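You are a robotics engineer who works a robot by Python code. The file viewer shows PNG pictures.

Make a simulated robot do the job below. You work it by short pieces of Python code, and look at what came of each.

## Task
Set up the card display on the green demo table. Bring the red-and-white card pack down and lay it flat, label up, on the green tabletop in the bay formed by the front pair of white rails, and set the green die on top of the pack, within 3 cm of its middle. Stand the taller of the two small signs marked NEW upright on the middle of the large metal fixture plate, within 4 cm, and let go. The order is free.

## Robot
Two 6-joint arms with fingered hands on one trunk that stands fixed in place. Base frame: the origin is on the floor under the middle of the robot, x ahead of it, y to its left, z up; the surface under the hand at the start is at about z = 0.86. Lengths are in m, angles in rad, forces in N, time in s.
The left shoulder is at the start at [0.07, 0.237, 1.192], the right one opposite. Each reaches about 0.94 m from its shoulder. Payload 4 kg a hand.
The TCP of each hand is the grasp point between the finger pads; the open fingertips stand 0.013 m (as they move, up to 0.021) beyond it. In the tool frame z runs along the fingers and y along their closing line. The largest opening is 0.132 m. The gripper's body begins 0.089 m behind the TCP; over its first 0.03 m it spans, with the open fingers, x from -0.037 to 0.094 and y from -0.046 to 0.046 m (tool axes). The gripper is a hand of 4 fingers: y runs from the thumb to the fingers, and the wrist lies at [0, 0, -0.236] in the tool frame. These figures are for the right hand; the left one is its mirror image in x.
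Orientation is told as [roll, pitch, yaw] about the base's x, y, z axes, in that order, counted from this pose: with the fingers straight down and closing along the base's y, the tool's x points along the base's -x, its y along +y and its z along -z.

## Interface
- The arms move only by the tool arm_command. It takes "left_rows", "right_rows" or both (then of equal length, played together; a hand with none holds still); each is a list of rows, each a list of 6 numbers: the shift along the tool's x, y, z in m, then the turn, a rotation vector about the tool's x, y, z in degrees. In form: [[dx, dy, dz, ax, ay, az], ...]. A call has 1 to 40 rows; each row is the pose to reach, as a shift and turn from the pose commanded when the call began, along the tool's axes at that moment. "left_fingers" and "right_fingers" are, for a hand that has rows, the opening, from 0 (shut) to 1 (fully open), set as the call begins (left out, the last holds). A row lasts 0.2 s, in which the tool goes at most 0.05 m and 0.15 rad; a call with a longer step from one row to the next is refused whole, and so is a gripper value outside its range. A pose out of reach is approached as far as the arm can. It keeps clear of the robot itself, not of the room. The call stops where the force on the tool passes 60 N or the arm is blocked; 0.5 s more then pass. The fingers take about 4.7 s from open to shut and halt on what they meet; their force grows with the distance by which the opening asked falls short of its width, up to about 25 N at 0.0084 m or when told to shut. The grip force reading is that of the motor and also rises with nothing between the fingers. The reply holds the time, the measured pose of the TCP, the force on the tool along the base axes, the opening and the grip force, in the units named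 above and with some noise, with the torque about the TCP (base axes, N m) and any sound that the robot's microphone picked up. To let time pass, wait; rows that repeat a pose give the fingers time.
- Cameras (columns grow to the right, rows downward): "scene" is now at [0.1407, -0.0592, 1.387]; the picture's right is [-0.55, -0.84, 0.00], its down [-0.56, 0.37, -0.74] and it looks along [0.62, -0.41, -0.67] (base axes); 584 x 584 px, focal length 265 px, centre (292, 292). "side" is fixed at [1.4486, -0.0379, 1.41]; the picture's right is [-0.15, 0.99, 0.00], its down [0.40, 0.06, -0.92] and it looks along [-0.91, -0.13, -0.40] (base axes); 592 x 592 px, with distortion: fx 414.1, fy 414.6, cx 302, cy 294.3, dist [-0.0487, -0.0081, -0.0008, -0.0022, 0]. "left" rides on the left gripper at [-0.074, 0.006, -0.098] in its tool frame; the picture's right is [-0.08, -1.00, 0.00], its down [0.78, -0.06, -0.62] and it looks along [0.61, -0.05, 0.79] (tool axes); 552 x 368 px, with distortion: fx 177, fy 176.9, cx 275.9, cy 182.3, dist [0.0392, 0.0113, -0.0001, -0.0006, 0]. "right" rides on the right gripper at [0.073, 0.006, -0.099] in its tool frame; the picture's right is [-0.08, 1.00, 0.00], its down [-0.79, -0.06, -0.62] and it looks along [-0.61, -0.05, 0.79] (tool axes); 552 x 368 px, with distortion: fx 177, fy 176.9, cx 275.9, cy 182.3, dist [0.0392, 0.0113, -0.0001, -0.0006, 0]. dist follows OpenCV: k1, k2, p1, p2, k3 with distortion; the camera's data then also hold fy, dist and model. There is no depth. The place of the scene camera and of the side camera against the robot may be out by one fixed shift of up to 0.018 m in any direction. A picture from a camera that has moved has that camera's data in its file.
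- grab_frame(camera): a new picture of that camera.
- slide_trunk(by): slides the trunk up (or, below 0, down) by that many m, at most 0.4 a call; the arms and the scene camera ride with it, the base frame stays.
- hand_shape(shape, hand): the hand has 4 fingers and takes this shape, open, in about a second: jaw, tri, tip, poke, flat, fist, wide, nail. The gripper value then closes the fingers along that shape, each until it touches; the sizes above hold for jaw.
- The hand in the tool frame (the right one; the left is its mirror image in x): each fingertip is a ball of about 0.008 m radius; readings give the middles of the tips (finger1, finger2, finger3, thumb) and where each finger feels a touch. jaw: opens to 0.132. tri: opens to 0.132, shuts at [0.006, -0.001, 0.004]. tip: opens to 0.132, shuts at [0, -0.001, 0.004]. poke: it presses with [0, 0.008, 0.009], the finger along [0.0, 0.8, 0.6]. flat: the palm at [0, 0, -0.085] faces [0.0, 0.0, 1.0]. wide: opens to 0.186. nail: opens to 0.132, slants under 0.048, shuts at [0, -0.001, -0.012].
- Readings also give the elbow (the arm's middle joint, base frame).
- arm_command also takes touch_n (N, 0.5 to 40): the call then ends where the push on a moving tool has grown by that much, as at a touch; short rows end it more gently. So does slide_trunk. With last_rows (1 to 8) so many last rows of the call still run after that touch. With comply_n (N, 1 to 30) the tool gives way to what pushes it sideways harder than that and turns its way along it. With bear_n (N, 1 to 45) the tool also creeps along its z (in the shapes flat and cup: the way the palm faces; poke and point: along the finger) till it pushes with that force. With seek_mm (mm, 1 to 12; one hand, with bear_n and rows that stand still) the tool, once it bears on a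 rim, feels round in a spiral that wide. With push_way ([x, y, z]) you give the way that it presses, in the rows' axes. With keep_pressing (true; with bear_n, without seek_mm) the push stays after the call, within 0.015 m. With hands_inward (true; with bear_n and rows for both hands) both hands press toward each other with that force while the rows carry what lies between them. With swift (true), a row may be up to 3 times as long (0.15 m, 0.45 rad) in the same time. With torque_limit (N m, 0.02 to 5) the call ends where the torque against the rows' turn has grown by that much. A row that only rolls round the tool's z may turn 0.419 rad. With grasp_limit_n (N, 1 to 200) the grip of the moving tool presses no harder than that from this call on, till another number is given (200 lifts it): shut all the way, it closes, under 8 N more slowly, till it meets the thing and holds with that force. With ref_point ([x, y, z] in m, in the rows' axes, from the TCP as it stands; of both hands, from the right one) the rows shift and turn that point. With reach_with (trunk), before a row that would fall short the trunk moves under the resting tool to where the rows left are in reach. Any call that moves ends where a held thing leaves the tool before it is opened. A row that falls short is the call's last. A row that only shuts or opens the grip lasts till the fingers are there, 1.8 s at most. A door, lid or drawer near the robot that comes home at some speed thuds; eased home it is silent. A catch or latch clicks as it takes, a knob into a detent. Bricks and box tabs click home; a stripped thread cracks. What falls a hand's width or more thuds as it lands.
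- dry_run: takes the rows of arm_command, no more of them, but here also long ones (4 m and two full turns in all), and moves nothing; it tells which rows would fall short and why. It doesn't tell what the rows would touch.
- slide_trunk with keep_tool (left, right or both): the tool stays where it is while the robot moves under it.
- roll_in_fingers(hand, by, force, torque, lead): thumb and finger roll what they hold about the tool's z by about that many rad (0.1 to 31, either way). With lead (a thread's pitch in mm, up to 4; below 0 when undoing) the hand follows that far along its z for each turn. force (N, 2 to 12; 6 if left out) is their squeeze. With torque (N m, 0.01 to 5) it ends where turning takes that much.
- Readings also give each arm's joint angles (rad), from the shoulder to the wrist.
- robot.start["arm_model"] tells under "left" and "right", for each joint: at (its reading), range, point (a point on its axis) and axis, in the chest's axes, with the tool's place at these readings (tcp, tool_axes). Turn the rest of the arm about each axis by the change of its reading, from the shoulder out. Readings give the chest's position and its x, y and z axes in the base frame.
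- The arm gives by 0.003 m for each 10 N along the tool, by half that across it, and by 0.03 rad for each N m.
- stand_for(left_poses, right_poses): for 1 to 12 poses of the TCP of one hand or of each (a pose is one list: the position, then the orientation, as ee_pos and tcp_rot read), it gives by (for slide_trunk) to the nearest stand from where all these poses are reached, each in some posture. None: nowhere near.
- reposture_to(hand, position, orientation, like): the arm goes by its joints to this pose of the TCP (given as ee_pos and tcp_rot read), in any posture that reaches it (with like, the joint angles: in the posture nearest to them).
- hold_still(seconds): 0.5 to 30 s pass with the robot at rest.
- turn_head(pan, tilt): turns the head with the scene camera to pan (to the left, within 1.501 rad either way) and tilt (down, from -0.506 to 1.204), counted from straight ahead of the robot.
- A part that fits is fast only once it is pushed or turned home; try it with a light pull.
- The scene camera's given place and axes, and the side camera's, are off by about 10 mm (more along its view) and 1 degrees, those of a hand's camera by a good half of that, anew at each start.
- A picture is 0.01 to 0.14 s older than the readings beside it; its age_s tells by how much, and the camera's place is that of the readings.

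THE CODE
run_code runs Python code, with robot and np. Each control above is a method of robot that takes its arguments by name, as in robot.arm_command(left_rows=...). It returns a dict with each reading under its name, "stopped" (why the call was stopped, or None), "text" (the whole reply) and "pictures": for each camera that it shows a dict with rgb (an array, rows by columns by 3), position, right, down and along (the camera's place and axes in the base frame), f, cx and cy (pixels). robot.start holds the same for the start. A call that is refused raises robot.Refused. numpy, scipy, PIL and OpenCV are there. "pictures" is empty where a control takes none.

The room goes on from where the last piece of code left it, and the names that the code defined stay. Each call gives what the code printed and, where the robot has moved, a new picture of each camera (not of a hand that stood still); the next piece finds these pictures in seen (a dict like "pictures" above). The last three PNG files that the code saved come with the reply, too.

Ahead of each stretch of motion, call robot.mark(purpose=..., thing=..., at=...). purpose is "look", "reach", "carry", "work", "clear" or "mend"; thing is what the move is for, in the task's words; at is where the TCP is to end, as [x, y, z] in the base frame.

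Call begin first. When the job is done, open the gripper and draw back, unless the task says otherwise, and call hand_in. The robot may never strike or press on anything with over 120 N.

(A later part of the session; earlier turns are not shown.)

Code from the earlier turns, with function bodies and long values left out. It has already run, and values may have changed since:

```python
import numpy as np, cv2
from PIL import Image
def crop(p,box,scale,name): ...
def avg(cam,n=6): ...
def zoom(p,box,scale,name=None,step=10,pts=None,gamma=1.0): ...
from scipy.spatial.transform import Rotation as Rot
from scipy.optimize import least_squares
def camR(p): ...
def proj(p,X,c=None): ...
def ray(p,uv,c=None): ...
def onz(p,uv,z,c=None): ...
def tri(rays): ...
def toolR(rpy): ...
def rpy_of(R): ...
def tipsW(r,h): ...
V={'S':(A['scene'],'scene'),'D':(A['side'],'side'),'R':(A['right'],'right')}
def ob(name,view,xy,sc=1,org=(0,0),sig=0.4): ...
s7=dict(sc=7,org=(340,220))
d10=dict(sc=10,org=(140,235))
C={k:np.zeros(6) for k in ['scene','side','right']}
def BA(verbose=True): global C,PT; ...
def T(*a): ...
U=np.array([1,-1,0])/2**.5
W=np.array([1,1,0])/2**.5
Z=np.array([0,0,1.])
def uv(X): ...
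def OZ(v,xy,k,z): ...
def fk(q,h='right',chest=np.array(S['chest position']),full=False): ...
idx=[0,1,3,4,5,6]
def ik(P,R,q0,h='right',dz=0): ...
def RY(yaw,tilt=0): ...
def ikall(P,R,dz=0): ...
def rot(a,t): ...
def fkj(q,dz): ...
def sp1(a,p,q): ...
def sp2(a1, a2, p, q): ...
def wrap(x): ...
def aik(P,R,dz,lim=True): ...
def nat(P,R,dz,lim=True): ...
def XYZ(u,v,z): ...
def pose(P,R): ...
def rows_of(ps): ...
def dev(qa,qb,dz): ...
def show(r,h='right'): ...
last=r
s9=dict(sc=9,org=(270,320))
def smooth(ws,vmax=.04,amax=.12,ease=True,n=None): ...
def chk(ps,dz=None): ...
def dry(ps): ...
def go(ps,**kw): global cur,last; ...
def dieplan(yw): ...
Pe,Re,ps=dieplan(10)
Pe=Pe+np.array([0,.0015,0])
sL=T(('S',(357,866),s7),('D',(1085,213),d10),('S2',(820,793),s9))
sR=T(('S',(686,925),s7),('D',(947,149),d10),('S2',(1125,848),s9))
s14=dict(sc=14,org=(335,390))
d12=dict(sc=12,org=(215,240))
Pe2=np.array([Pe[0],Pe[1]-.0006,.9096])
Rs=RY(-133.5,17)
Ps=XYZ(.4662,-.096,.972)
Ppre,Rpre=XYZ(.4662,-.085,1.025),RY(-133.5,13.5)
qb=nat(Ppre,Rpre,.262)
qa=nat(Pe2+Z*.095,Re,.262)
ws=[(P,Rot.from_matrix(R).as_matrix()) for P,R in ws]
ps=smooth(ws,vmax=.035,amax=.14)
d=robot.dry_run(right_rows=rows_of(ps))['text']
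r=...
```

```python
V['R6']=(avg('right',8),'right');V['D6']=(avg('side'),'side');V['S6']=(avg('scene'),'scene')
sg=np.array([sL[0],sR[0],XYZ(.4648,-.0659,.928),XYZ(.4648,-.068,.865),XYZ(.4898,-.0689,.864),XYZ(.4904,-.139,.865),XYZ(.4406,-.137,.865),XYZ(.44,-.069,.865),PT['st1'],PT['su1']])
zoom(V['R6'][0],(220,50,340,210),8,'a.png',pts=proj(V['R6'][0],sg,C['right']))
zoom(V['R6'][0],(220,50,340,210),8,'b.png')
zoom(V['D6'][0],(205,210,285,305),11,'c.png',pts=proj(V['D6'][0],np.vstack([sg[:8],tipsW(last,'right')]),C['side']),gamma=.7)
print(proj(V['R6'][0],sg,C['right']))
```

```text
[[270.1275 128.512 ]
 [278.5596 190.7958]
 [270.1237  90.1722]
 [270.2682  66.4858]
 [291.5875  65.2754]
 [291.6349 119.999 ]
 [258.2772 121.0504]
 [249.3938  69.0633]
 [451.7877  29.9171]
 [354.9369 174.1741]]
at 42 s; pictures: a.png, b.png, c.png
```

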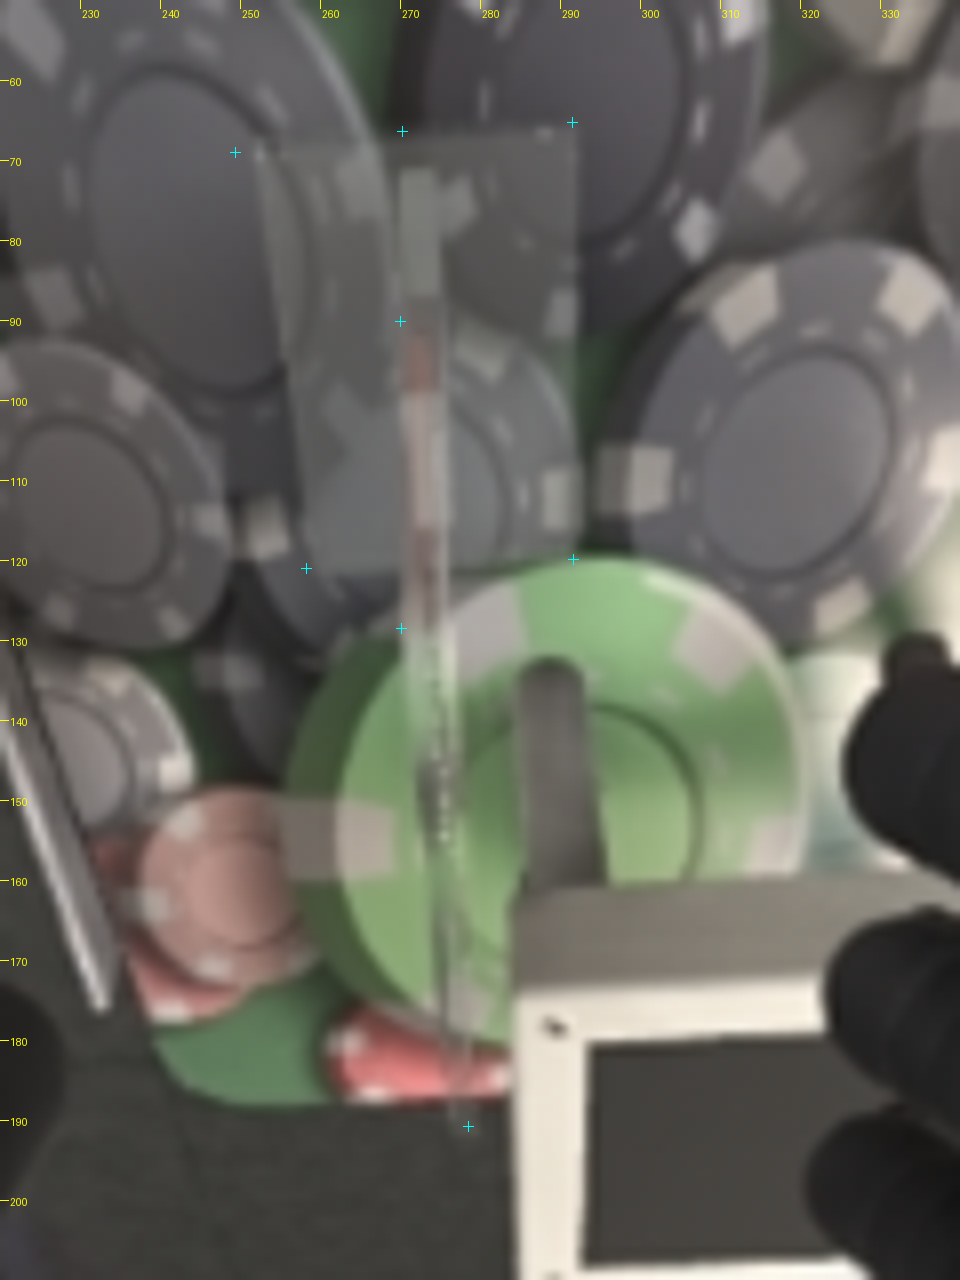

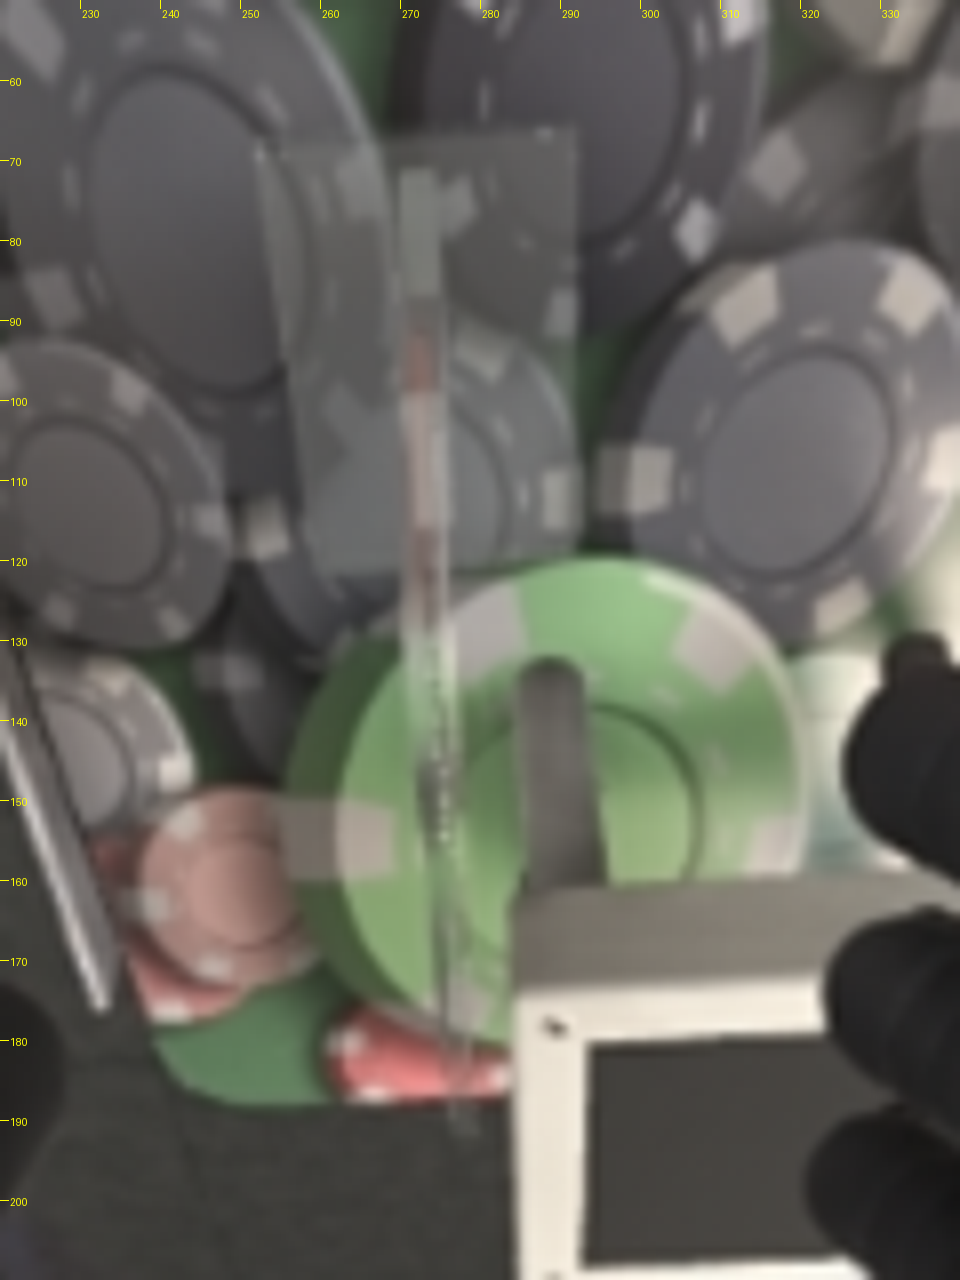

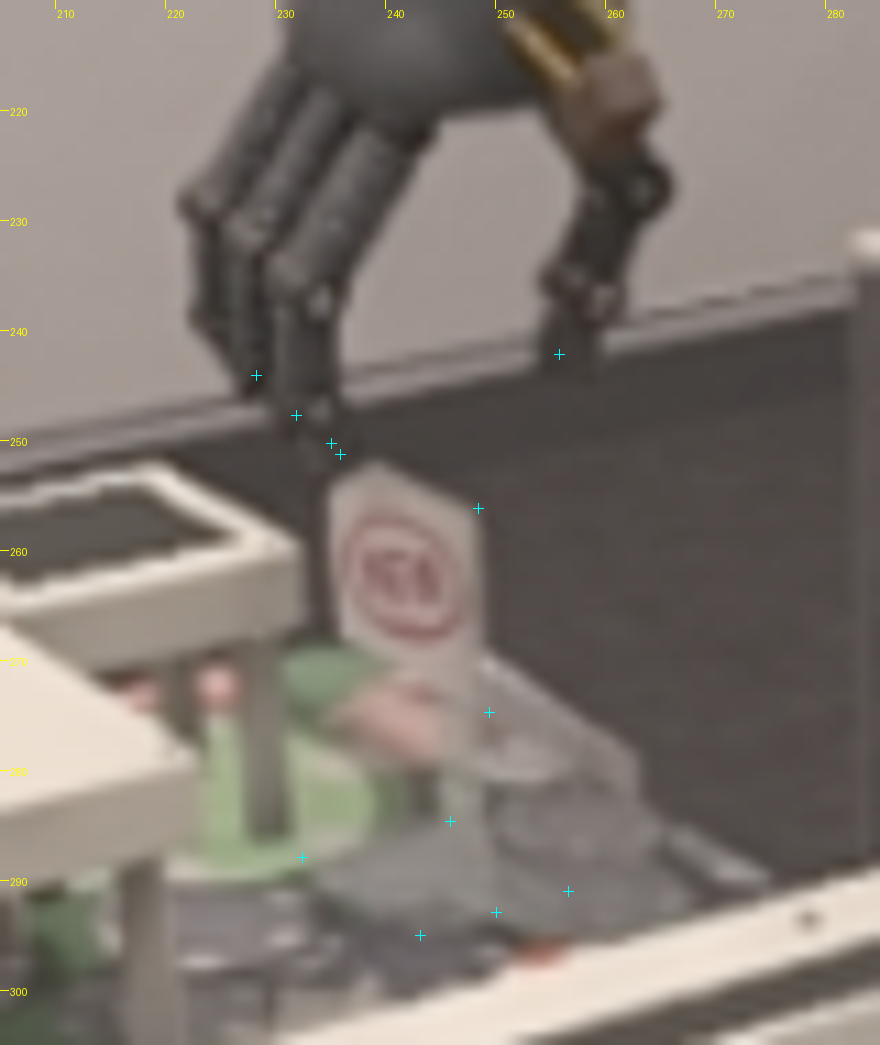

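```python
r8=dict(sc=8,org=(220,50))
a=uv(OZ('R6',(430,625),r8,.988));b=uv(OZ('R6',(465,1137),r8,.988));print(a,b,np.degrees(np.arctan2(b[0]-a[0],a[1]-b[1])))
ft=np.array([uv(OZ('R6',p,r8,.864)) for p in [(253,148),(578,127),(583,560),(312,574)]]);print(ft,ft.mean(0))
Rs=RY(-135+np.degrees(np.arctan2(b[0]-a[0],a[1]-b[1])),17);Ps=XYZ(np.interp(.097,[-a[1],-b[1]],[a[0],b[0]])+.0004,-.0955,.972)
print(uv(Ps),nat(Ps,Rs,.262))
Fc=XYZ(*ft.mean(0)[:2],.8597)
body=np.array([XYZ(f[0],f[1],.8597) for f in ft]+[Fc]);bodyT=(body-Ps)@Rs;upT=Rs.T@Z
PC=(PT['h13']+PT['h23'])/2;PC=(PC+XYZ(.8566,.3214,.9013))/2;print('plate',PC,uv(PC))
for yw in (-10,-20,-30,-45):
  for short in (0,.005,.01,.015):
    R=RY(yw,17);dirr=np.array([.983,-.182,0]);P=PC-dirr*short-R@bodyT[-1];print(yw,short,P,nat(P,R,.07),nat(P+Z*.17,R,.262))
```

```text
[ 0.4675 -0.0663  0.988 ] [ 0.4663 -0.1494  0.988 ] -0.8155624536248501
[[ 0.4426 -0.0689  0.864 ]
 [ 0.4906 -0.0696  0.864 ]
 [ 0.4923 -0.1398  0.864 ]
 [ 0.4414 -0.1389  0.864 ]] [ 0.4667 -0.1043  0.864 ]
[ 0.4675 -0.0955  0.972 ] [-0.4079  0.684   0.      2.2127  0.5057 -1.9536  1.1613]
plate [ 0.8327 -0.3805  0.9013] [0.8578 0.3197 0.9013]
-10 0 [ 0.8241 -0.3783  1.0136] [ 1.3353  0.1903  0.      0.4091  0.0455 -1.4517 -1.5735] [ 1.3169  0.1896  0.      0.3817  0.0484 -1.4062 -1.5736]
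-10 0.005 [ 0.8192 -0.3774  1.0136] [ 1.2846  0.1926  0.      0.5106  0.0547 -1.5033 -1.5686] [ 1.2616  0.1918  0.      0.492   0.0582 -1.462  -1.5682]
-10 0.01 [ 0.8143 -0.3765  1.0136] [ 1.246   0.1946  0.      0.5878  0.0619 -1.5424 -1.5642] [ 1.221   0.1939  0.      0.5727  0.0655 -1.5027 -1.5635]
-10 0.015 [ 0.8093 -0.3756  1.0136] [ 1.2135  0.1966  0.      0.6527  0.0682 -1.5753 -1.56  ] [ 1.1873  0.1959  0.      0.6396  0.0718 -1.5363 -1.559 ]
-20 0 [ 0.8246 -0.3769  1.0136] [ 1.3527  0.17    0.      0.3756 -0.0185 -1.4399 -1.3827] [ 1.3371  0.1693  0.      0.3428 -0.0166 -1.3917 -1.3802]
-20 0.005 [ 0.8197 -0.376   1.0136] [ 1.2968  0.172   0.      0.4882 -0.0092 -1.4973 -1.3812] [ 1.2746  0.1713  0.      0.4682 -0.0063 -1.4555 -1.3786]
-20 0.01 [ 0.8148 -0.3751  1.0136] [ 1.2561  0.1737  0.      0.5698 -0.0023 -1.5389 -1.3794] [ 1.2316  0.173   0.      0.554   0.0007 -1.499  -1.3766]
-20 0.015 [ 0.8098 -0.3741  1.0136] [ 1.2225  0.1753  0.      0.6372  0.0034 -1.5733 -1.3774] [ 1.1967  0.1747  0.      0.6237  0.0066 -1.5343 -1.3745]
-30 0 [ 0.8253 -0.3755  1.0136] None None
-30 0.005 [ 0.8204 -0.3746  1.0136] [ 1.3379  0.1513  0.      0.4068 -0.0747 -1.4715 -1.1926] [ 1.3198  0.1507  0.      0.3791 -0.073  -1.4262 -1.1876]
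-30 0.01 [ 0.8155 -0.3737  1.0136] [ 1.2873  0.1528  0.      0.5089 -0.067  -1.5236 -1.1942] [ 1.2645  0.1522  0.      0.4902 -0.0646 -1.4827 -1.1893]
-30 0.015 [ 0.8106 -0.3728  1.0136] [ 1.2489  0.1542  0.      0.5864 -0.0613 -1.5632 -1.1948] [ 1.2241  0.1536  0.      0.5713 -0.0586 -1.5238 -1.1899]
-45 0 [ 0.8269 -0.3738  1.0136] None None
-45 0.005 [ 0.8219 -0.3729  1.0136] None None
-45 0.01 [ 0.817  -0.372   1.0136] None None
-45 0.015 [ 0.8121 -0.3711  1.0136] [ 1.3417  0.1249  0.      0.4007 -0.154  -1.5099 -0.9125] [ 1.3241  0.1244  0.      0.3722 -0.1529 -1.4646 -0.9041]
at 42 s; pictures: none, as the robot has not moved
```

```python
Rs=RY(-135.4,17);Ps=XYZ(.4669,-.0955,.972)
ps=smooth([(Ps,Rs)],vmax=.016);chk(ps);dry(ps)
r=go(ps,right_fingers=0.17)
```

```text
6 rows; unreachable []
 min [-0.4162  0.6817  0.      2.2151  0.5011 -1.9538  1.1537] 
 max [-0.4097  0.8962  0.      2.3356  0.7428 -1.9088  1.324 ] 
 step [0.0016 0.0624 0.     0.0334 0.0684 0.017  0.049 ]
every row is in reach
right fingertips at the last pose, as now bent (base frame): [[0.306, -0.413, 0.959], [0.291, -0.428, 0.966], [0.275, -0.444, 0.973], [0.232, -0.367, 0.967]]
err [ 0.0008 -0.      0.0001] [0.0032 0.0008 0.0043] uv [ 0.4675 -0.095   0.9721]
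stopped: None | t 43.7
   right_ee_pos [0.2634, -0.3977, 0.9721]
   right_tcp_rot [-0.003, -0.295, -2.358]
   right_contact_force [0.3, 0.3, -1.3]
   right_wrist_torque [0.02, -0.01, 0.01]
   right_gripper_width 0.0216
   right_grasp_force 0.1
   right_shape jaw
   right_fingertips [[0.0231, 0.0192, 0.0053], [0.0003, 0.0189, 0.006], [-0.0232, 0.0192, 0.006], [-0.0002, -0.02, 0.0036]]
   right_joint angles [-0.41, 0.688, 0.0, 2.215, 0.508, -1.95, 1.152]
   right_elbow [-0.011, -0.4639, 1.1865]
   right joints allow a turn about the tool's z of [1.745, -4.014]
   trunk travel left (down, up) [-0.936, 0.004]
   chest position [-0.0002, 0.0002, 1.4533]
tips uv [array([ 0.4867, -0.0745,  0.9603]), array([ 0.4863, -0.0965,  0.9662]), array([ 0.4866, -0.119 ,  0.973 ]), array([ 0.4475, -0.0961,  0.9688])]
at 44 s; pictures: scene, right, side
```

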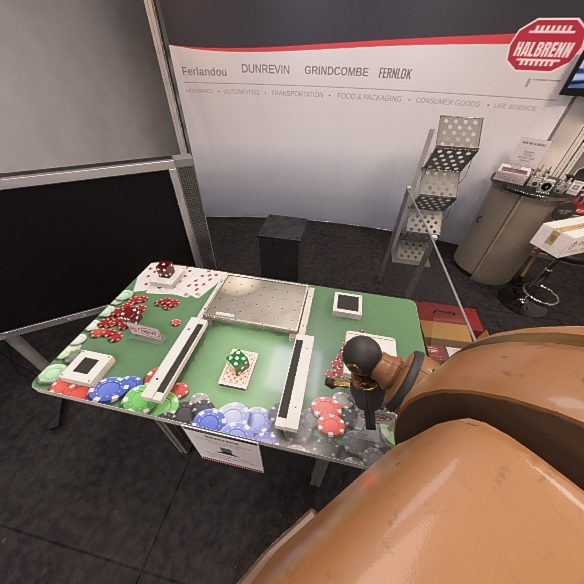

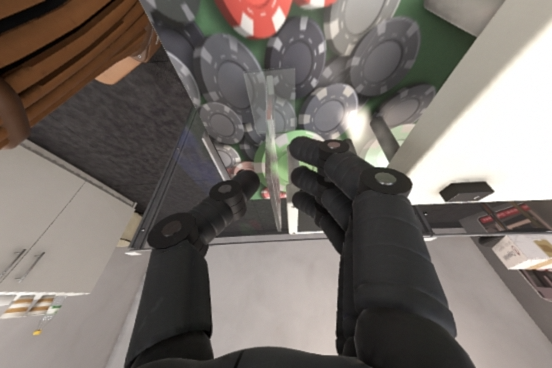

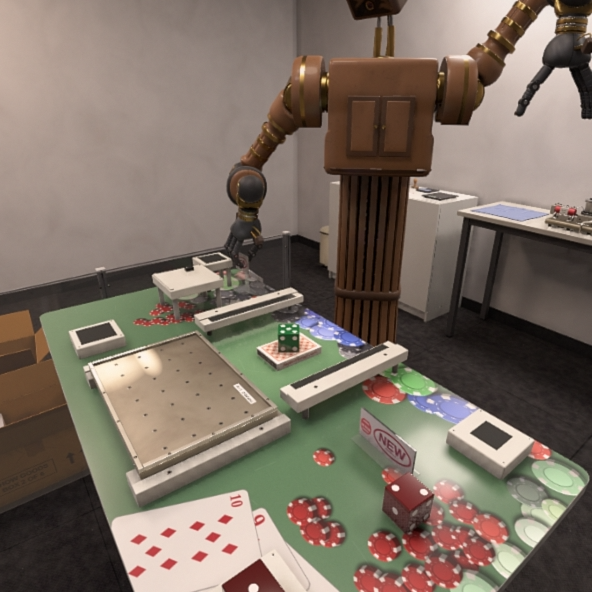

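```python
V['R7']=(avg('right',6),'right')
r=go([(Ps,Rs)]*6,right_fingers=0.0,grasp_limit_n=12)
V['R8']=(avg('right',6),'right')
Image.fromarray(np.hstack([np.array(zoom(V[k][0],(225,55,325,245),6)) for k in('R7','R8')])).save('a.png')
```

```text
err [0.0009 0.0003 0.0002] [ 0.0019 -0.0005  0.0049] uv [ 0.4673 -0.0947  0.9722]
stopped: None | t 45.7
   right_ee_pos [0.2635, -0.3974, 0.9722]
   right_tcp_rot [-0.001, -0.295, -2.358]
   right_contact_force [-0.3, 0.1, 0.3]
   right_mean force [0.04, -0.12, 0.16]
   right_wrist_torque [-0.01, -0.05, 0.02]
   right_gripper_width 0.0002
   right_grasp_force 11.8
   right_shape jaw
   right_fingertips [[0.0226, 0.006, 0.0054], [0.0004, 0.0056, 0.0045], [-0.0223, 0.0059, 0.005], [-0.0002, -0.0105, 0.0031]]
   right_touch [[0.0224, -0.0002, 0.005], [-0.001, 0.0, 0.0052], [-0.0228, 0.0005, 0.0053], [0.0005, -0.0033, 0.0028]]
   right_joint angles [-0.41, 0.688, 0.0, 2.215, 0.508, -1.95, 1.152]
   right_elbow [-0.011, -0.4639, 1.1865]
   right joints allow a turn about the tool's z of [1.745, -4.014]
   trunk travel left (down, up) [-0.936, 0.004]
   chest position [-0.0002, 0.0003, 1.4533]
tips uv [array([ 0.4734, -0.0746,  0.9605]), array([ 0.4729, -0.0956,  0.9678]), array([ 0.4732, -0.1175,  0.9739]), array([ 0.4568, -0.0958,  0.9693])]
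at 46 s; pictures: scene, right, side, a.png
```

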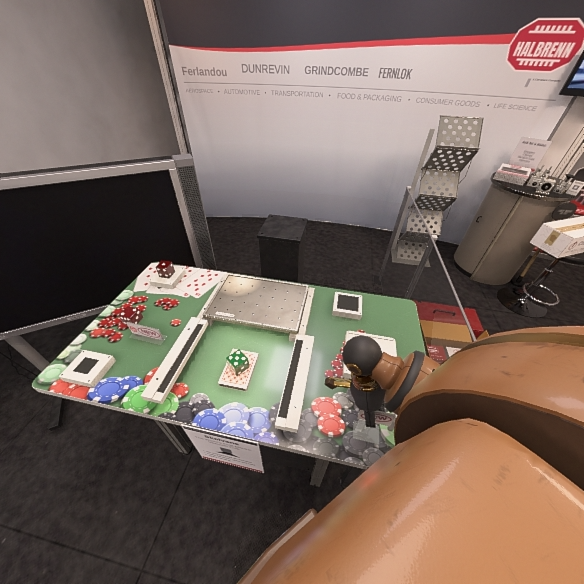

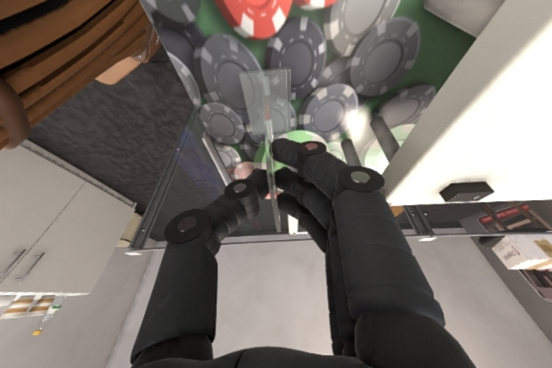

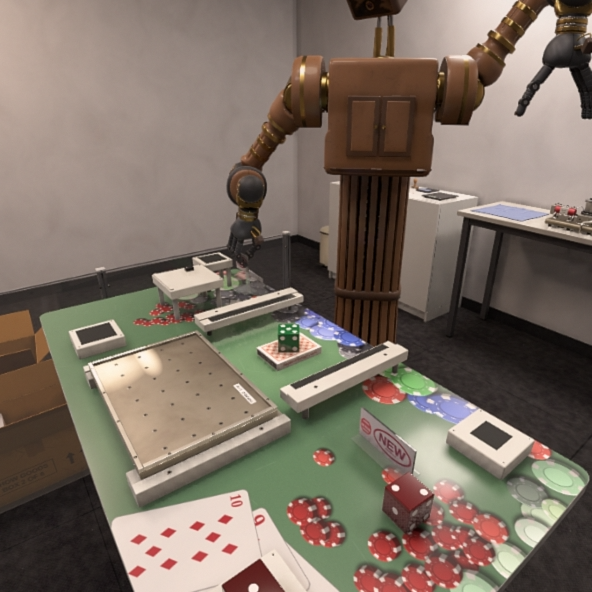

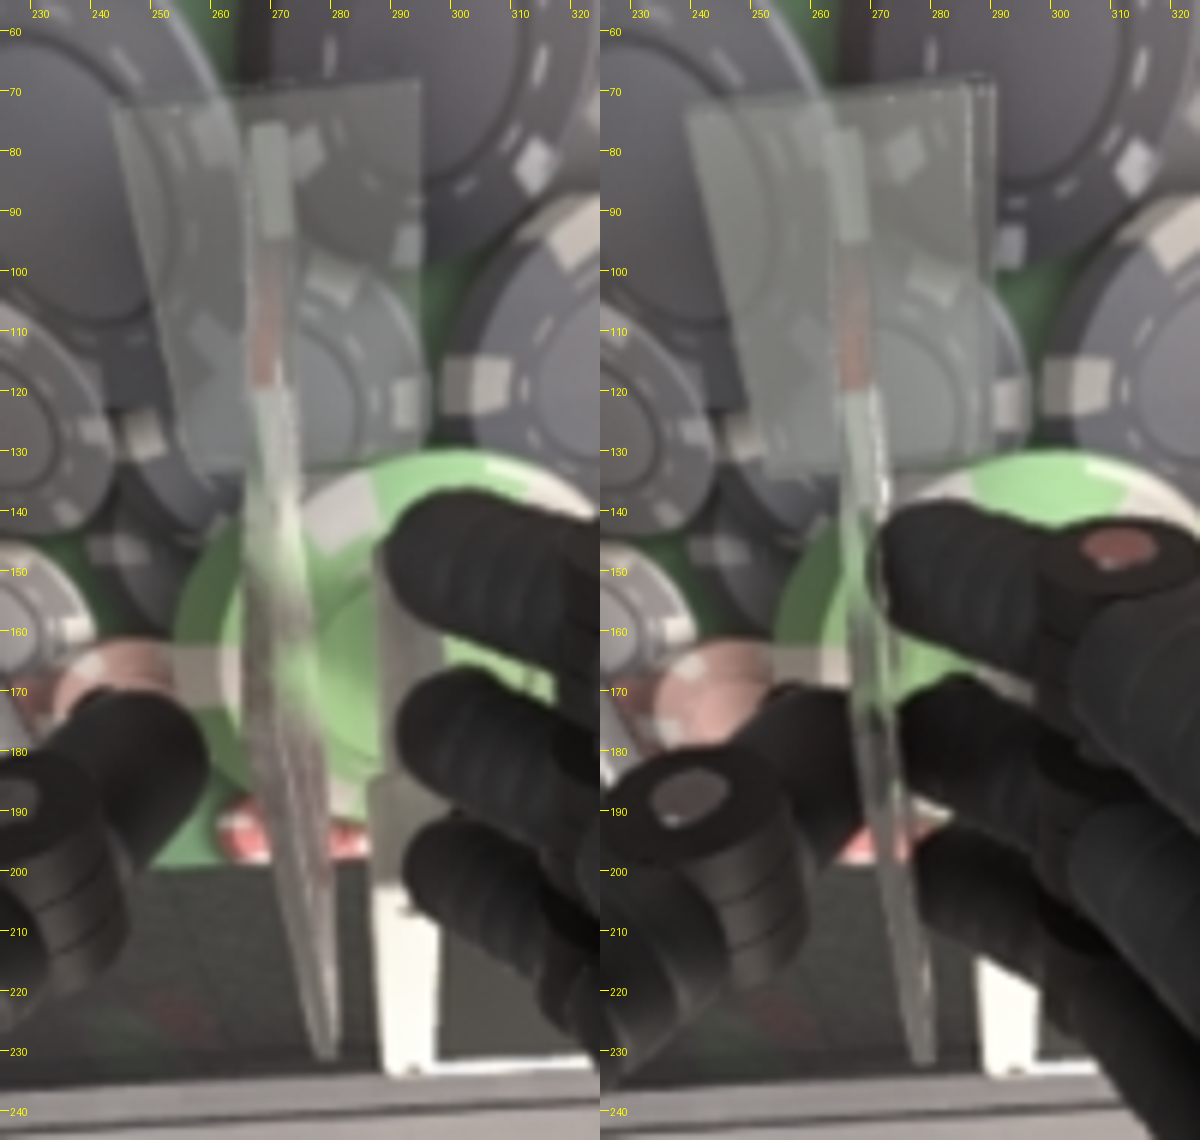

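```python
from scipy.interpolate import BSpline
Rf=RY(-20,17);Pf=PC-np.array([.983,-.182,0])*.005-Rf@bodyT[-1]
P1,R1=Ps+Z*.022,RY(-135.4,16.3)
qa=nat(P1,R1,.262);qb=nat(Pf+Z*.15,Rf,.262);print(qa,qb)
OB=[(.572,.733,-.178,-.022,.967),(.47,.572,-.27,-.158,.956),(.39,.73,.08,.14,.921),(.73,.99,.11,.53,.909),(.53,.61,.26,.34,.93)]
edge=np.vstack([bodyT[:4],(bodyT[:4]+np.roll(bodyT[:4],1,0))/2])
def clear(P,R):
    X=P+edge@R.T;u=X@U;v=X@W;z=X[:,2];o=[]
    for a,b,c,d,h in OB:
        e=np.stack([np.maximum(a-u,u-b),np.maximum(c-v,v-d),z-h]);o.append((np.linalg.norm(np.maximum(e,0),axis=0)+np.minimum(e.max(0),0)).min())
    return np.array(o)
K=6;kn=np.concatenate([[0]*3,np.linspace(0,1,K),[1]*3]);ss=np.linspace(0,1,33)
B=BSpline.design_matrix(ss,kn,3).toarray()
def path(x):
    c=np.vstack([qa[idx],x.reshape(K,6),qb[idx]]);Q=np.zeros((len(ss),7));Q[:,idx]=B@c;return Q
def res(x):
    Q=path(x);F=[fkj(q,.262)[:2] for q in Q];P=np.array([f[0] for f in F]);R=Rot.from_matrix([f[1] for f in F])
    tilt=np.array([(f[1]@upT)[:2] for f in F]);cl=np.array([clear(*f) for f in F])
    need=np.array([.03,.02,.035,.035,.035])
    return np.concatenate([np.diff(P,axis=0).ravel()*30,np.diff(np.vstack([P[0]-Z*.02,P]),2,axis=0).ravel()*120,(R[:-1].inv()*R[1:]).as_rotvec().ravel()*6,np.diff(Q,axis=0).ravel()*3,tilt.ravel()*3,
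      np.maximum(need-cl,0).ravel()*400,np.maximum(-1.95-Q[:,5],0)*100,np.maximum(Q[:,1]-1.15,0)*50,np.maximum(Q[:,3]-2.46,0)*100])
x0=np.array([qa[idx]+(qb-qa)[idx]*s for s in np.linspace(0,1,K+2)[1:-1]]).ravel()
so=least_squares(res,x0,max_nfev=40);Q=path(so.x)
for q in Q[::2]:
    P,R=fkj(q,.262)[:2];print(uv(P),'tilt %.1f'%np.degrees(np.arccos(min(1,(R@upT)[2]))),'yaw %.0f'%np.degrees(rpy_of(R)[2]),clear(P,R).round(3),q[[1,3,5]].round(2))
ws=[(P1,R1)]+[(lambda f:(f[0],Rot.from_matrix(f[1]).as_matrix()))(fkj(q,.262)) for q in Q[1:-1]]+[(Pf+Z*.15,Rf)]
ps_carry=smooth(ws,vmax=.028,amax=.11);chk(ps_carry);dry(ps_carry)
```

```text
[-0.4167  0.7776  0.      2.2688  0.61   -1.9501  1.2409] [ 1.2616  0.1703  0.      0.4358 -0.0051 -1.4103 -1.3764]
[ 0.4669 -0.0955  0.9941] tilt 0.7 yaw -135 [0.08  0.02  0.148 0.299 0.33 ] [ 0.78  2.27 -1.95]
[ 0.4715 -0.0901  1.0273] tilt 1.6 yaw -128 [0.068 0.028 0.138 0.292 0.32 ] [ 0.89  2.35 -1.95]
[ 0.4815 -0.0823  1.0579] tilt 3.4 yaw -144 [0.059 0.033 0.131 0.276 0.315] [ 1.02  2.36 -1.93]
[ 0.5001 -0.0734  1.0881] tilt 4.5 yaw -161 [0.034 0.041 0.129 0.262 0.302] [ 1.13  2.31 -1.92]
[ 0.5305 -0.0601  1.1082] tilt 5.6 yaw -158 [0.033 0.067 0.125 0.236 0.287] [ 1.15  2.25 -1.92]
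[ 0.5735 -0.0427  1.1157] tilt 8.6 yaw -136 [0.031 0.098 0.118 0.198 0.272] [ 1.09  2.18 -1.93]
[ 0.6256 -0.0232  1.1165] tilt 9.3 yaw -110 [0.031 0.122 0.104 0.162 0.247] [ 0.98  2.08 -1.94]
[ 0.6796 -0.0016  1.1149] tilt 7.6 yaw -92 [0.03  0.177 0.093 0.128 0.237] [ 0.83  1.95 -1.95]
[0.726  0.0262 1.1117] tilt 6.2 yaw -85 [0.035 0.23  0.083 0.102 0.232] [ 0.68  1.78 -1.95]
[0.7594 0.0629 1.109 ] tilt 4.9 yaw -81 [0.076 0.275 0.076 0.091 0.223] [ 0.54  1.61 -1.93]
[0.7822 0.1042 1.1097] tilt 3.6 yaw -76 [0.12  0.317 0.078 0.087 0.213] [ 0.43  1.44 -1.89]
[0.8004 0.1432 1.1133] tilt 2.5 yaw -69 [0.161 0.356 0.088 0.091 0.209] [ 0.35  1.29 -1.83]
[0.8172 0.1791 1.1184] tilt 1.7 yaw -61 [0.198 0.391 0.105 0.096 0.21 ] [ 0.3   1.14 -1.75]
[0.8317 0.2137 1.1257] tilt 0.8 yaw -52 [0.231 0.424 0.129 0.104 0.216] [ 0.26  0.96 -1.67]
[0.8409 0.2484 1.1364] tilt 1.3 yaw -41 [0.263 0.455 0.156 0.114 0.222] [ 0.23  0.77 -1.59]
[0.8443 0.2819 1.1498] tilt 1.7 yaw -30 [0.295 0.485 0.185 0.127 0.227] [ 0.2   0.58 -1.51]
[0.8455 0.3137 1.1637] tilt 0.0 yaw -20 [0.329 0.518 0.217 0.142 0.236] [ 0.17  0.44 -1.41]
37 rows; unreachable []
 min [-0.4245  0.1703  0.      0.4358 -0.0264 -1.9561 -1.3764] 
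 max [ 1.2616  1.1531  0.      2.3627  1.1576 -1.4103  1.9023] 
 step [0.0816 0.0911 0.     0.1166 0.1119 0.0554 0.1832]
every row is in reach
right fingertips at the last pose, as now bent (base frame): [[0.802, -0.363, 1.151], [0.823, -0.37, 1.158], [0.844, -0.378, 1.165], [0.817, -0.385, 1.16]]
at 46 s; pictures: scene, side
```

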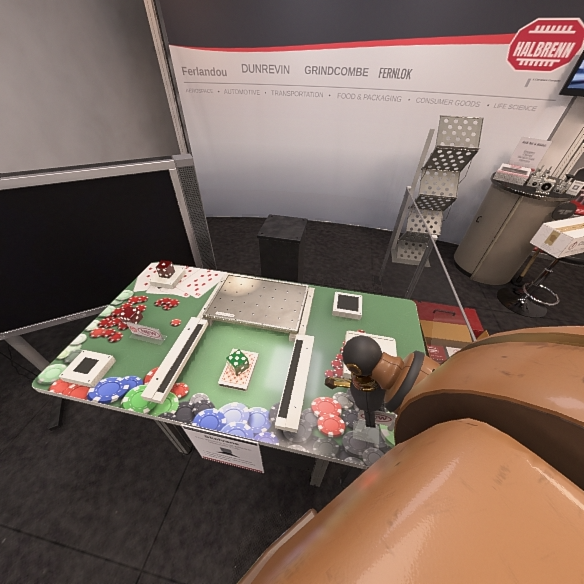

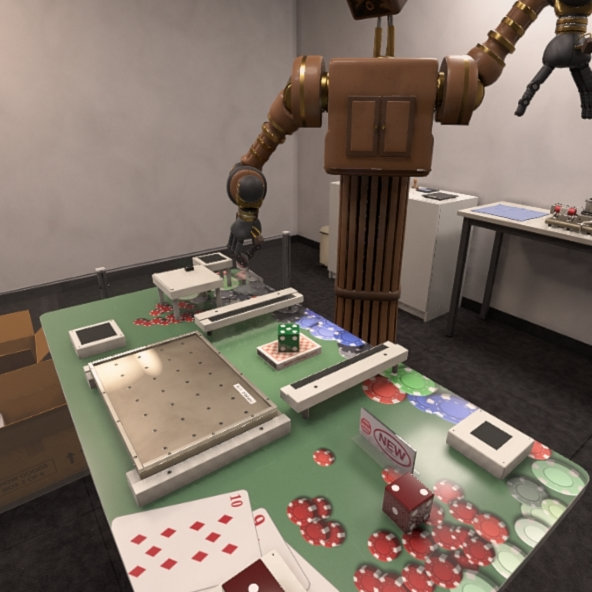

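```python
def res(x):
    Q=path(x);F=[fkj(q,.262)[:2] for q in Q];P=np.array([f[0] for f in F]);R=Rot.from_matrix([f[1] for f in F])
    tilt=np.array([(f[1]@upT)[:2] for f in F]);cl=np.array([clear(*f) for f in F]);dr=(R[1:]*R[:-1].inv()).as_rotvec()
    need=np.array([.03,.02,.035,.035,.035])
    return np.concatenate([np.diff(P,axis=0).ravel()*30,np.diff(np.vstack([P[0]-Z*.02,P]),2,axis=0).ravel()*120,dr.ravel()*10,np.diff(dr,axis=0).ravel()*30,np.maximum(-dr[:,2],0)*100,np.diff(Q,axis=0).ravel()*3,tilt.ravel()*2.5,
      np.maximum(need-cl,0).ravel()*250,np.maximum(-1.945-Q[:,5],0)*40,np.maximum(Q[:,1]-1.15,0)*20,np.maximum(Q[:,3]-2.45,0)*40])
so=least_squares(res,so.x,max_nfev=120);Q=path(so.x)
for q in Q[::2]:
    P,R=fkj(q,.262)[:2];print(uv(P),'tilt %.1f'%np.degrees(np.arccos(min(1,(R@upT)[2]))),'yaw %.0f'%np.degrees(rpy_of(R)[2]),clear(P,R).round(3),q[[1,3,5]].round(2))
ws=[(P1,R1)]+[(lambda f:(f[0],Rot.from_matrix(f[1]).as_matrix()))(fkj(q,.262)) for q in Q[1:-1]]+[(Pf+Z*.15,Rf)]
ps_carry=smooth(ws,vmax=.028,amax=.11);chk(ps_carry);dry(ps_carry)
```

```text
[ 0.4669 -0.0955  0.9941] tilt 0.7 yaw -135 [0.08  0.02  0.148 0.299 0.33 ] [ 0.78  2.27 -1.95]
[ 0.4718 -0.0912  1.032 ] tilt 1.3 yaw -127 [0.069 0.026 0.139 0.294 0.322] [ 0.92  2.36 -1.94]
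[ 0.482  -0.0826  1.0665] tilt 1.5 yaw -118 [0.053 0.029 0.132 0.286 0.311] [ 1.03  2.42 -1.94]
[ 0.4982 -0.0723  1.0934] tilt 1.7 yaw -110 [0.034 0.045 0.131 0.276 0.301] [ 1.1   2.44 -1.95]
[ 0.5209 -0.0602  1.1091] tilt 2.1 yaw -101 [0.03  0.064 0.128 0.259 0.29 ] [ 1.11  2.42 -1.95]
[ 0.5499 -0.0456  1.1154] tilt 2.8 yaw -93 [0.035 0.082 0.12  0.23  0.276] [ 1.07  2.36 -1.94]
[ 0.5835 -0.0285  1.1162] tilt 3.6 yaw -86 [0.034 0.104 0.109 0.194 0.259] [ 1.    2.28 -1.94]
[ 0.6182 -0.0081  1.1149] tilt 4.3 yaw -78 [0.033 0.141 0.096 0.158 0.239] [ 0.9   2.18 -1.94]
[0.6519 0.0169 1.1136] tilt 4.7 yaw -71 [0.033 0.181 0.086 0.126 0.218] [ 0.78  2.07 -1.95]
[0.6835 0.0468 1.1129] tilt 4.6 yaw -65 [0.051 0.218 0.082 0.103 0.198] [ 0.66  1.94 -1.94]
[0.7132 0.0811 1.1145] tilt 4.2 yaw -58 [0.086 0.257 0.081 0.095 0.181] [ 0.55  1.8  -1.93]
[0.7415 0.1181 1.1191] tilt 3.4 yaw -51 [0.128 0.3   0.085 0.097 0.173] [ 0.46  1.65 -1.91]
[0.7677 0.1574 1.1264] tilt 2.4 yaw -45 [0.165 0.344 0.093 0.104 0.173] [ 0.37  1.47 -1.86]
[0.7911 0.1977 1.1352] tilt 1.6 yaw -39 [0.204 0.389 0.113 0.113 0.182] [ 0.3   1.28 -1.8 ]
[0.8119 0.2379 1.1443] tilt 1.3 yaw -32 [0.246 0.433 0.143 0.122 0.198] [ 0.25  1.06 -1.72]
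[0.8314 0.2776 1.1535] tilt 1.0 yaw -26 [0.288 0.477 0.18  0.131 0.218] [ 0.2   0.78 -1.59]
[0.8455 0.3137 1.1637] tilt 0.0 yaw -20 [0.329 0.518 0.217 0.142 0.236] [ 0.17  0.44 -1.41]
27 rows; unreachable []
 min [-0.4189  0.1703  0.      0.4358 -0.0051 -1.9547 -1.3764] 
 max [ 1.2616  1.1149  0.      2.4373  0.901  -1.4103  1.239 ] 
 step [0.1095 0.0981 0.     0.1927 0.0816 0.0952 0.1798]
every row is in reach
right fingertips at the last pose, as now bent (base frame): [[0.802, -0.363, 1.151], [0.823, -0.37, 1.158], [0.844, -0.378, 1.165], [0.817, -0.385, 1.16]]
at 46 s; pictures: scene, side
```

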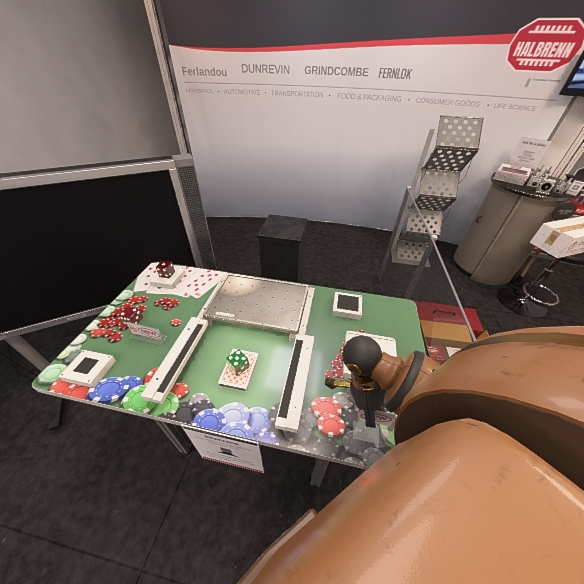

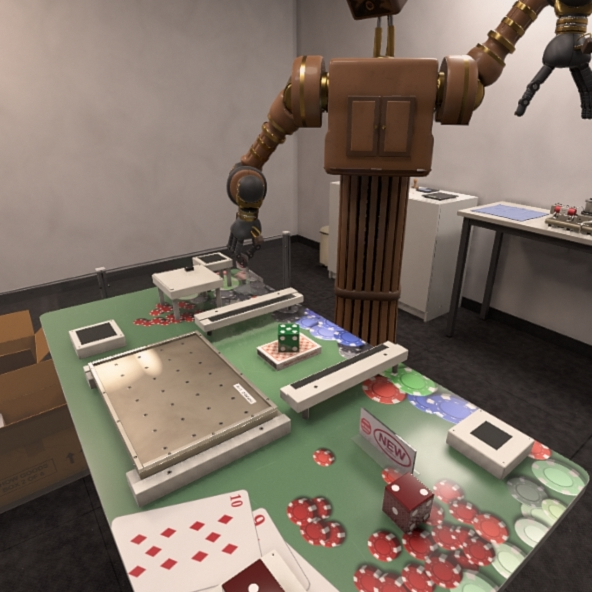

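```python
robot.mark(purpose='carry',thing='taller sign marked NEW',at=[float(x) for x in Pf])
r=go(ps_carry)
V['R9']=(avg('right',6),'right');V['D9']=(avg('side',6),'side');V['S9']=(avg('scene',6),'scene')
Image.fromarray(np.hstack([np.array(zoom(V[k][0],(225,55,325,245),6)) for k in('R7','R9')])).save('a.png')
```

```text
err [-0.0002  0.0002 -0.0003] [-0.002  -0.0028  0.0018] uv [0.8452 0.3137 1.1633]
stopped: None | t 51.6
   right_ee_pos [0.8195, -0.3758, 1.1633]
   right_tcp_rot [-0.001, -0.3, -0.347]
   right_contact_force [-0.6, -0.1, -0.4]
   right_wrist_torque [0.02, -0.03, 0.0]
   right_gripper_width 0.0002
   right_grasp_force 12.1
   right_shape jaw
   right_fingertips [[0.0226, 0.006, 0.0054], [0.0004, 0.0056, 0.0045], [-0.0223, 0.0059, 0.005], [-0.0002, -0.0105, 0.0031]]
   right_touch [[0.0235, -0.0002, 0.0054], [-0.0001, -0.0003, 0.0042], [-0.0236, 0.0007, 0.0055], [-0.0008, -0.0029, 0.004]]
   right_joint angles [1.255, 0.171, 0.0, 0.45, -0.003, -1.414, -1.377]
   right_elbow [0.4142, -0.2971, 1.3732]
   right joints allow a turn about the tool's z of [4.363, -1.571]
   trunk travel left (down, up) [-0.936, 0.004]
   chest position [-0.0001, 0.0003, 1.4533]
tips uv [array([0.8246, 0.3107, 1.1515]), array([0.8437, 0.3192, 1.1589]), array([0.8633, 0.3288, 1.1651]), array([0.8507, 0.3047, 1.1604])]
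at 52 s; pictures: scene, right, side, a.png
```

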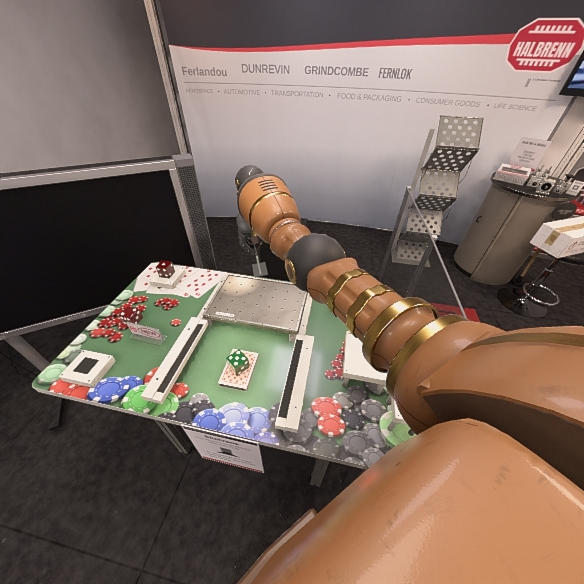

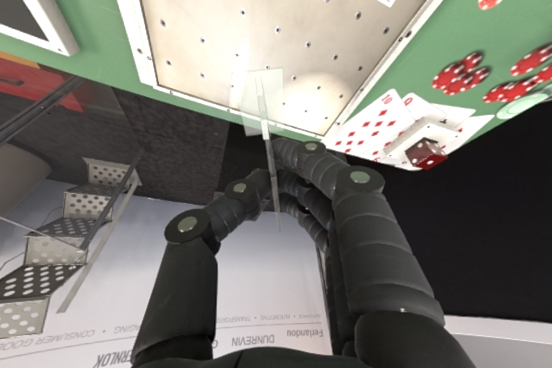

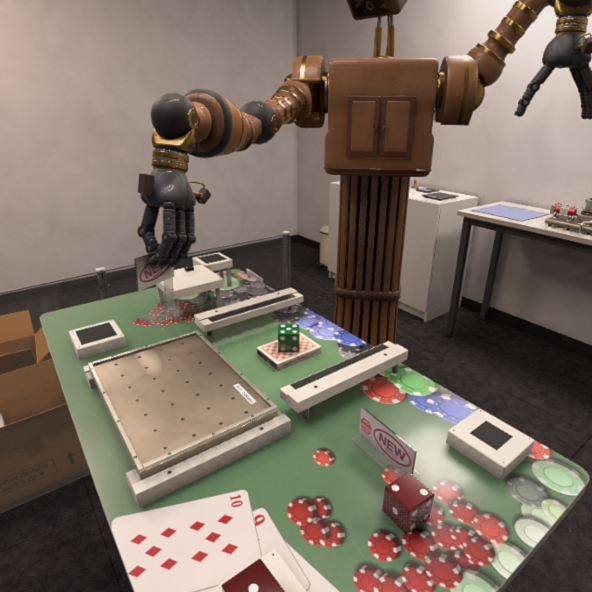

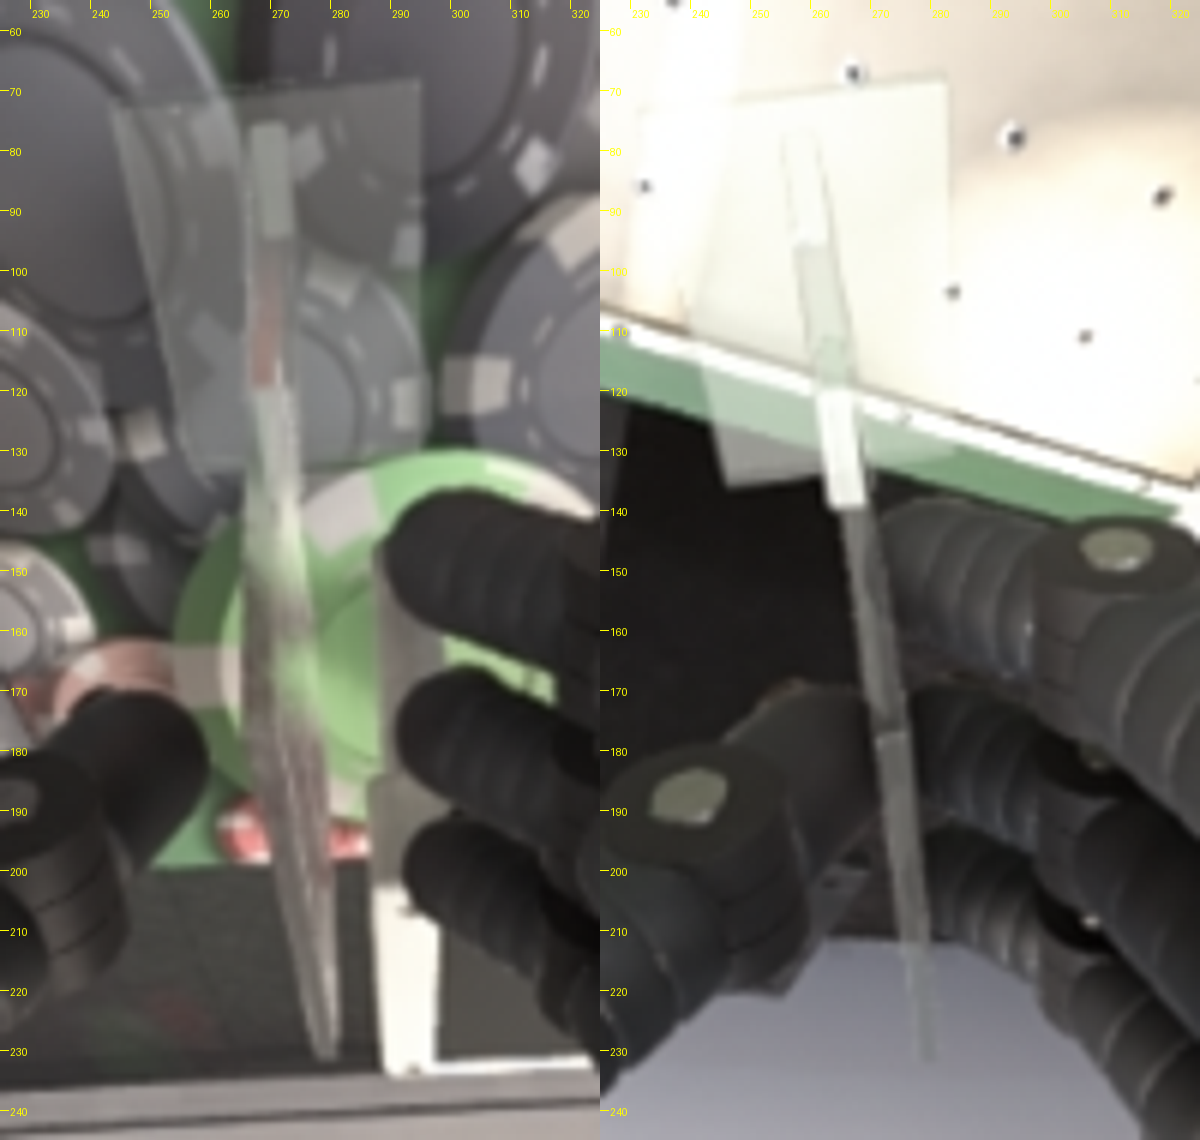

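```python
k6=dict(sc=6,org=(225,55))
P7,R7=np.array([0.2634,-0.3977,0.9721]),toolR([-0.003,-0.295,-2.358])
P9,R9=np.array(last['right_ee_pos']),toolR(last['right_tcp_rot'])
pr=[((420,78),(347,80),.862),((110,110),(36,110),.862),((192,478),(128,489),.864),((420,455),(358,453),.864),((327,1060),(326,1062),.988),((268,123),(197,128),.864)]
XT=np.array([R7.T@(OZ('R7',a,k6,z)-P7) for a,b,z in pr]+[R7.T@(XYZ(.4675,-.0663,.988)-P7)]);uv9=np.array([b for a,b,z in pr]+[(292,736)])/6+[225,55]
g=np.array([0,0,.004])
def f(x): return np.concatenate([(proj(V['R9'][0],P9+(Rot.from_rotvec(x[:3]).apply(XT-g)+g+x[3:])@R9.T,C['right'])-uv9).ravel(),x[3:]/.002])
s=least_squares(f,np.zeros(6),x_scale=.01);print(np.degrees(s.x[:3]),s.x[3:],s.fun.round(1))
dR=Rot.from_rotvec(s.x[:3]);upT2=dR.apply(R7.T@Z);FT=dR.apply(R7.T@(Fc-P7)-g)+g+s.x[3:]
upw=Rf@upT2;ax=np.cross(upw,Z);Rf2=Rot.from_rotvec(ax/np.linalg.norm(ax)*np.arccos(upw@Z)).as_matrix()@Rf
Pf2=PC-np.array([.983,-.182,0])*.006-Rf2@FT
print(np.degrees(np.arccos(upw@Z)),Pf2,Pf,nat(Pf2,Rf2,.262-.125),nat(Pf2-Z*.006,Rf2,.262-.125))
ftT=dR.apply((body-P7)@R7-g)+g+s.x[3:]
zoom(V['D9'][0],(120,220,210,325),10,'a.png',pts=proj(V['D9'][0],P9+np.vstack([ftT,dR.apply(XT[4:]-g)+g+s.x[3:]])@R9.T,C['side']),gamma=.8)
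zoom(V['S9'][0],(225,215,295,295),12,'b.png',pts=proj(V['S9'][0],P9+ftT@R9.T,C['scene']),gamma=.8)
zoom(V['R9'][0],(110,0,450,160),4,'c.png',pts=proj(V['R9'][0],np.array([PT[k] for k in('h00','h06','h13','h23')]+[PC]),C['right']),gamma=2,step=20)
```

```text
[ 5.7077  1.3321 -0.2322] [ 0.0007 -0.0004 -0.0012] [ 0.  -0.1 -0.3  1.1  0.4 -0.7  0.  -0.2 -0.6 -0.   0.  -0.2  0.3 -0.1  0.4 -0.2 -0.6]
5.502629948917392 [ 0.8193 -0.3756  1.0127] [ 0.8197 -0.376   1.0136] [ 1.1645  0.2007  0.      0.5414  0.1127 -1.3822 -1.382 ] [ 1.1624  0.2001  0.      0.5281  0.113  -1.3668 -1.383 ]
at 52 s; pictures: a.png, b.png, c.png
```

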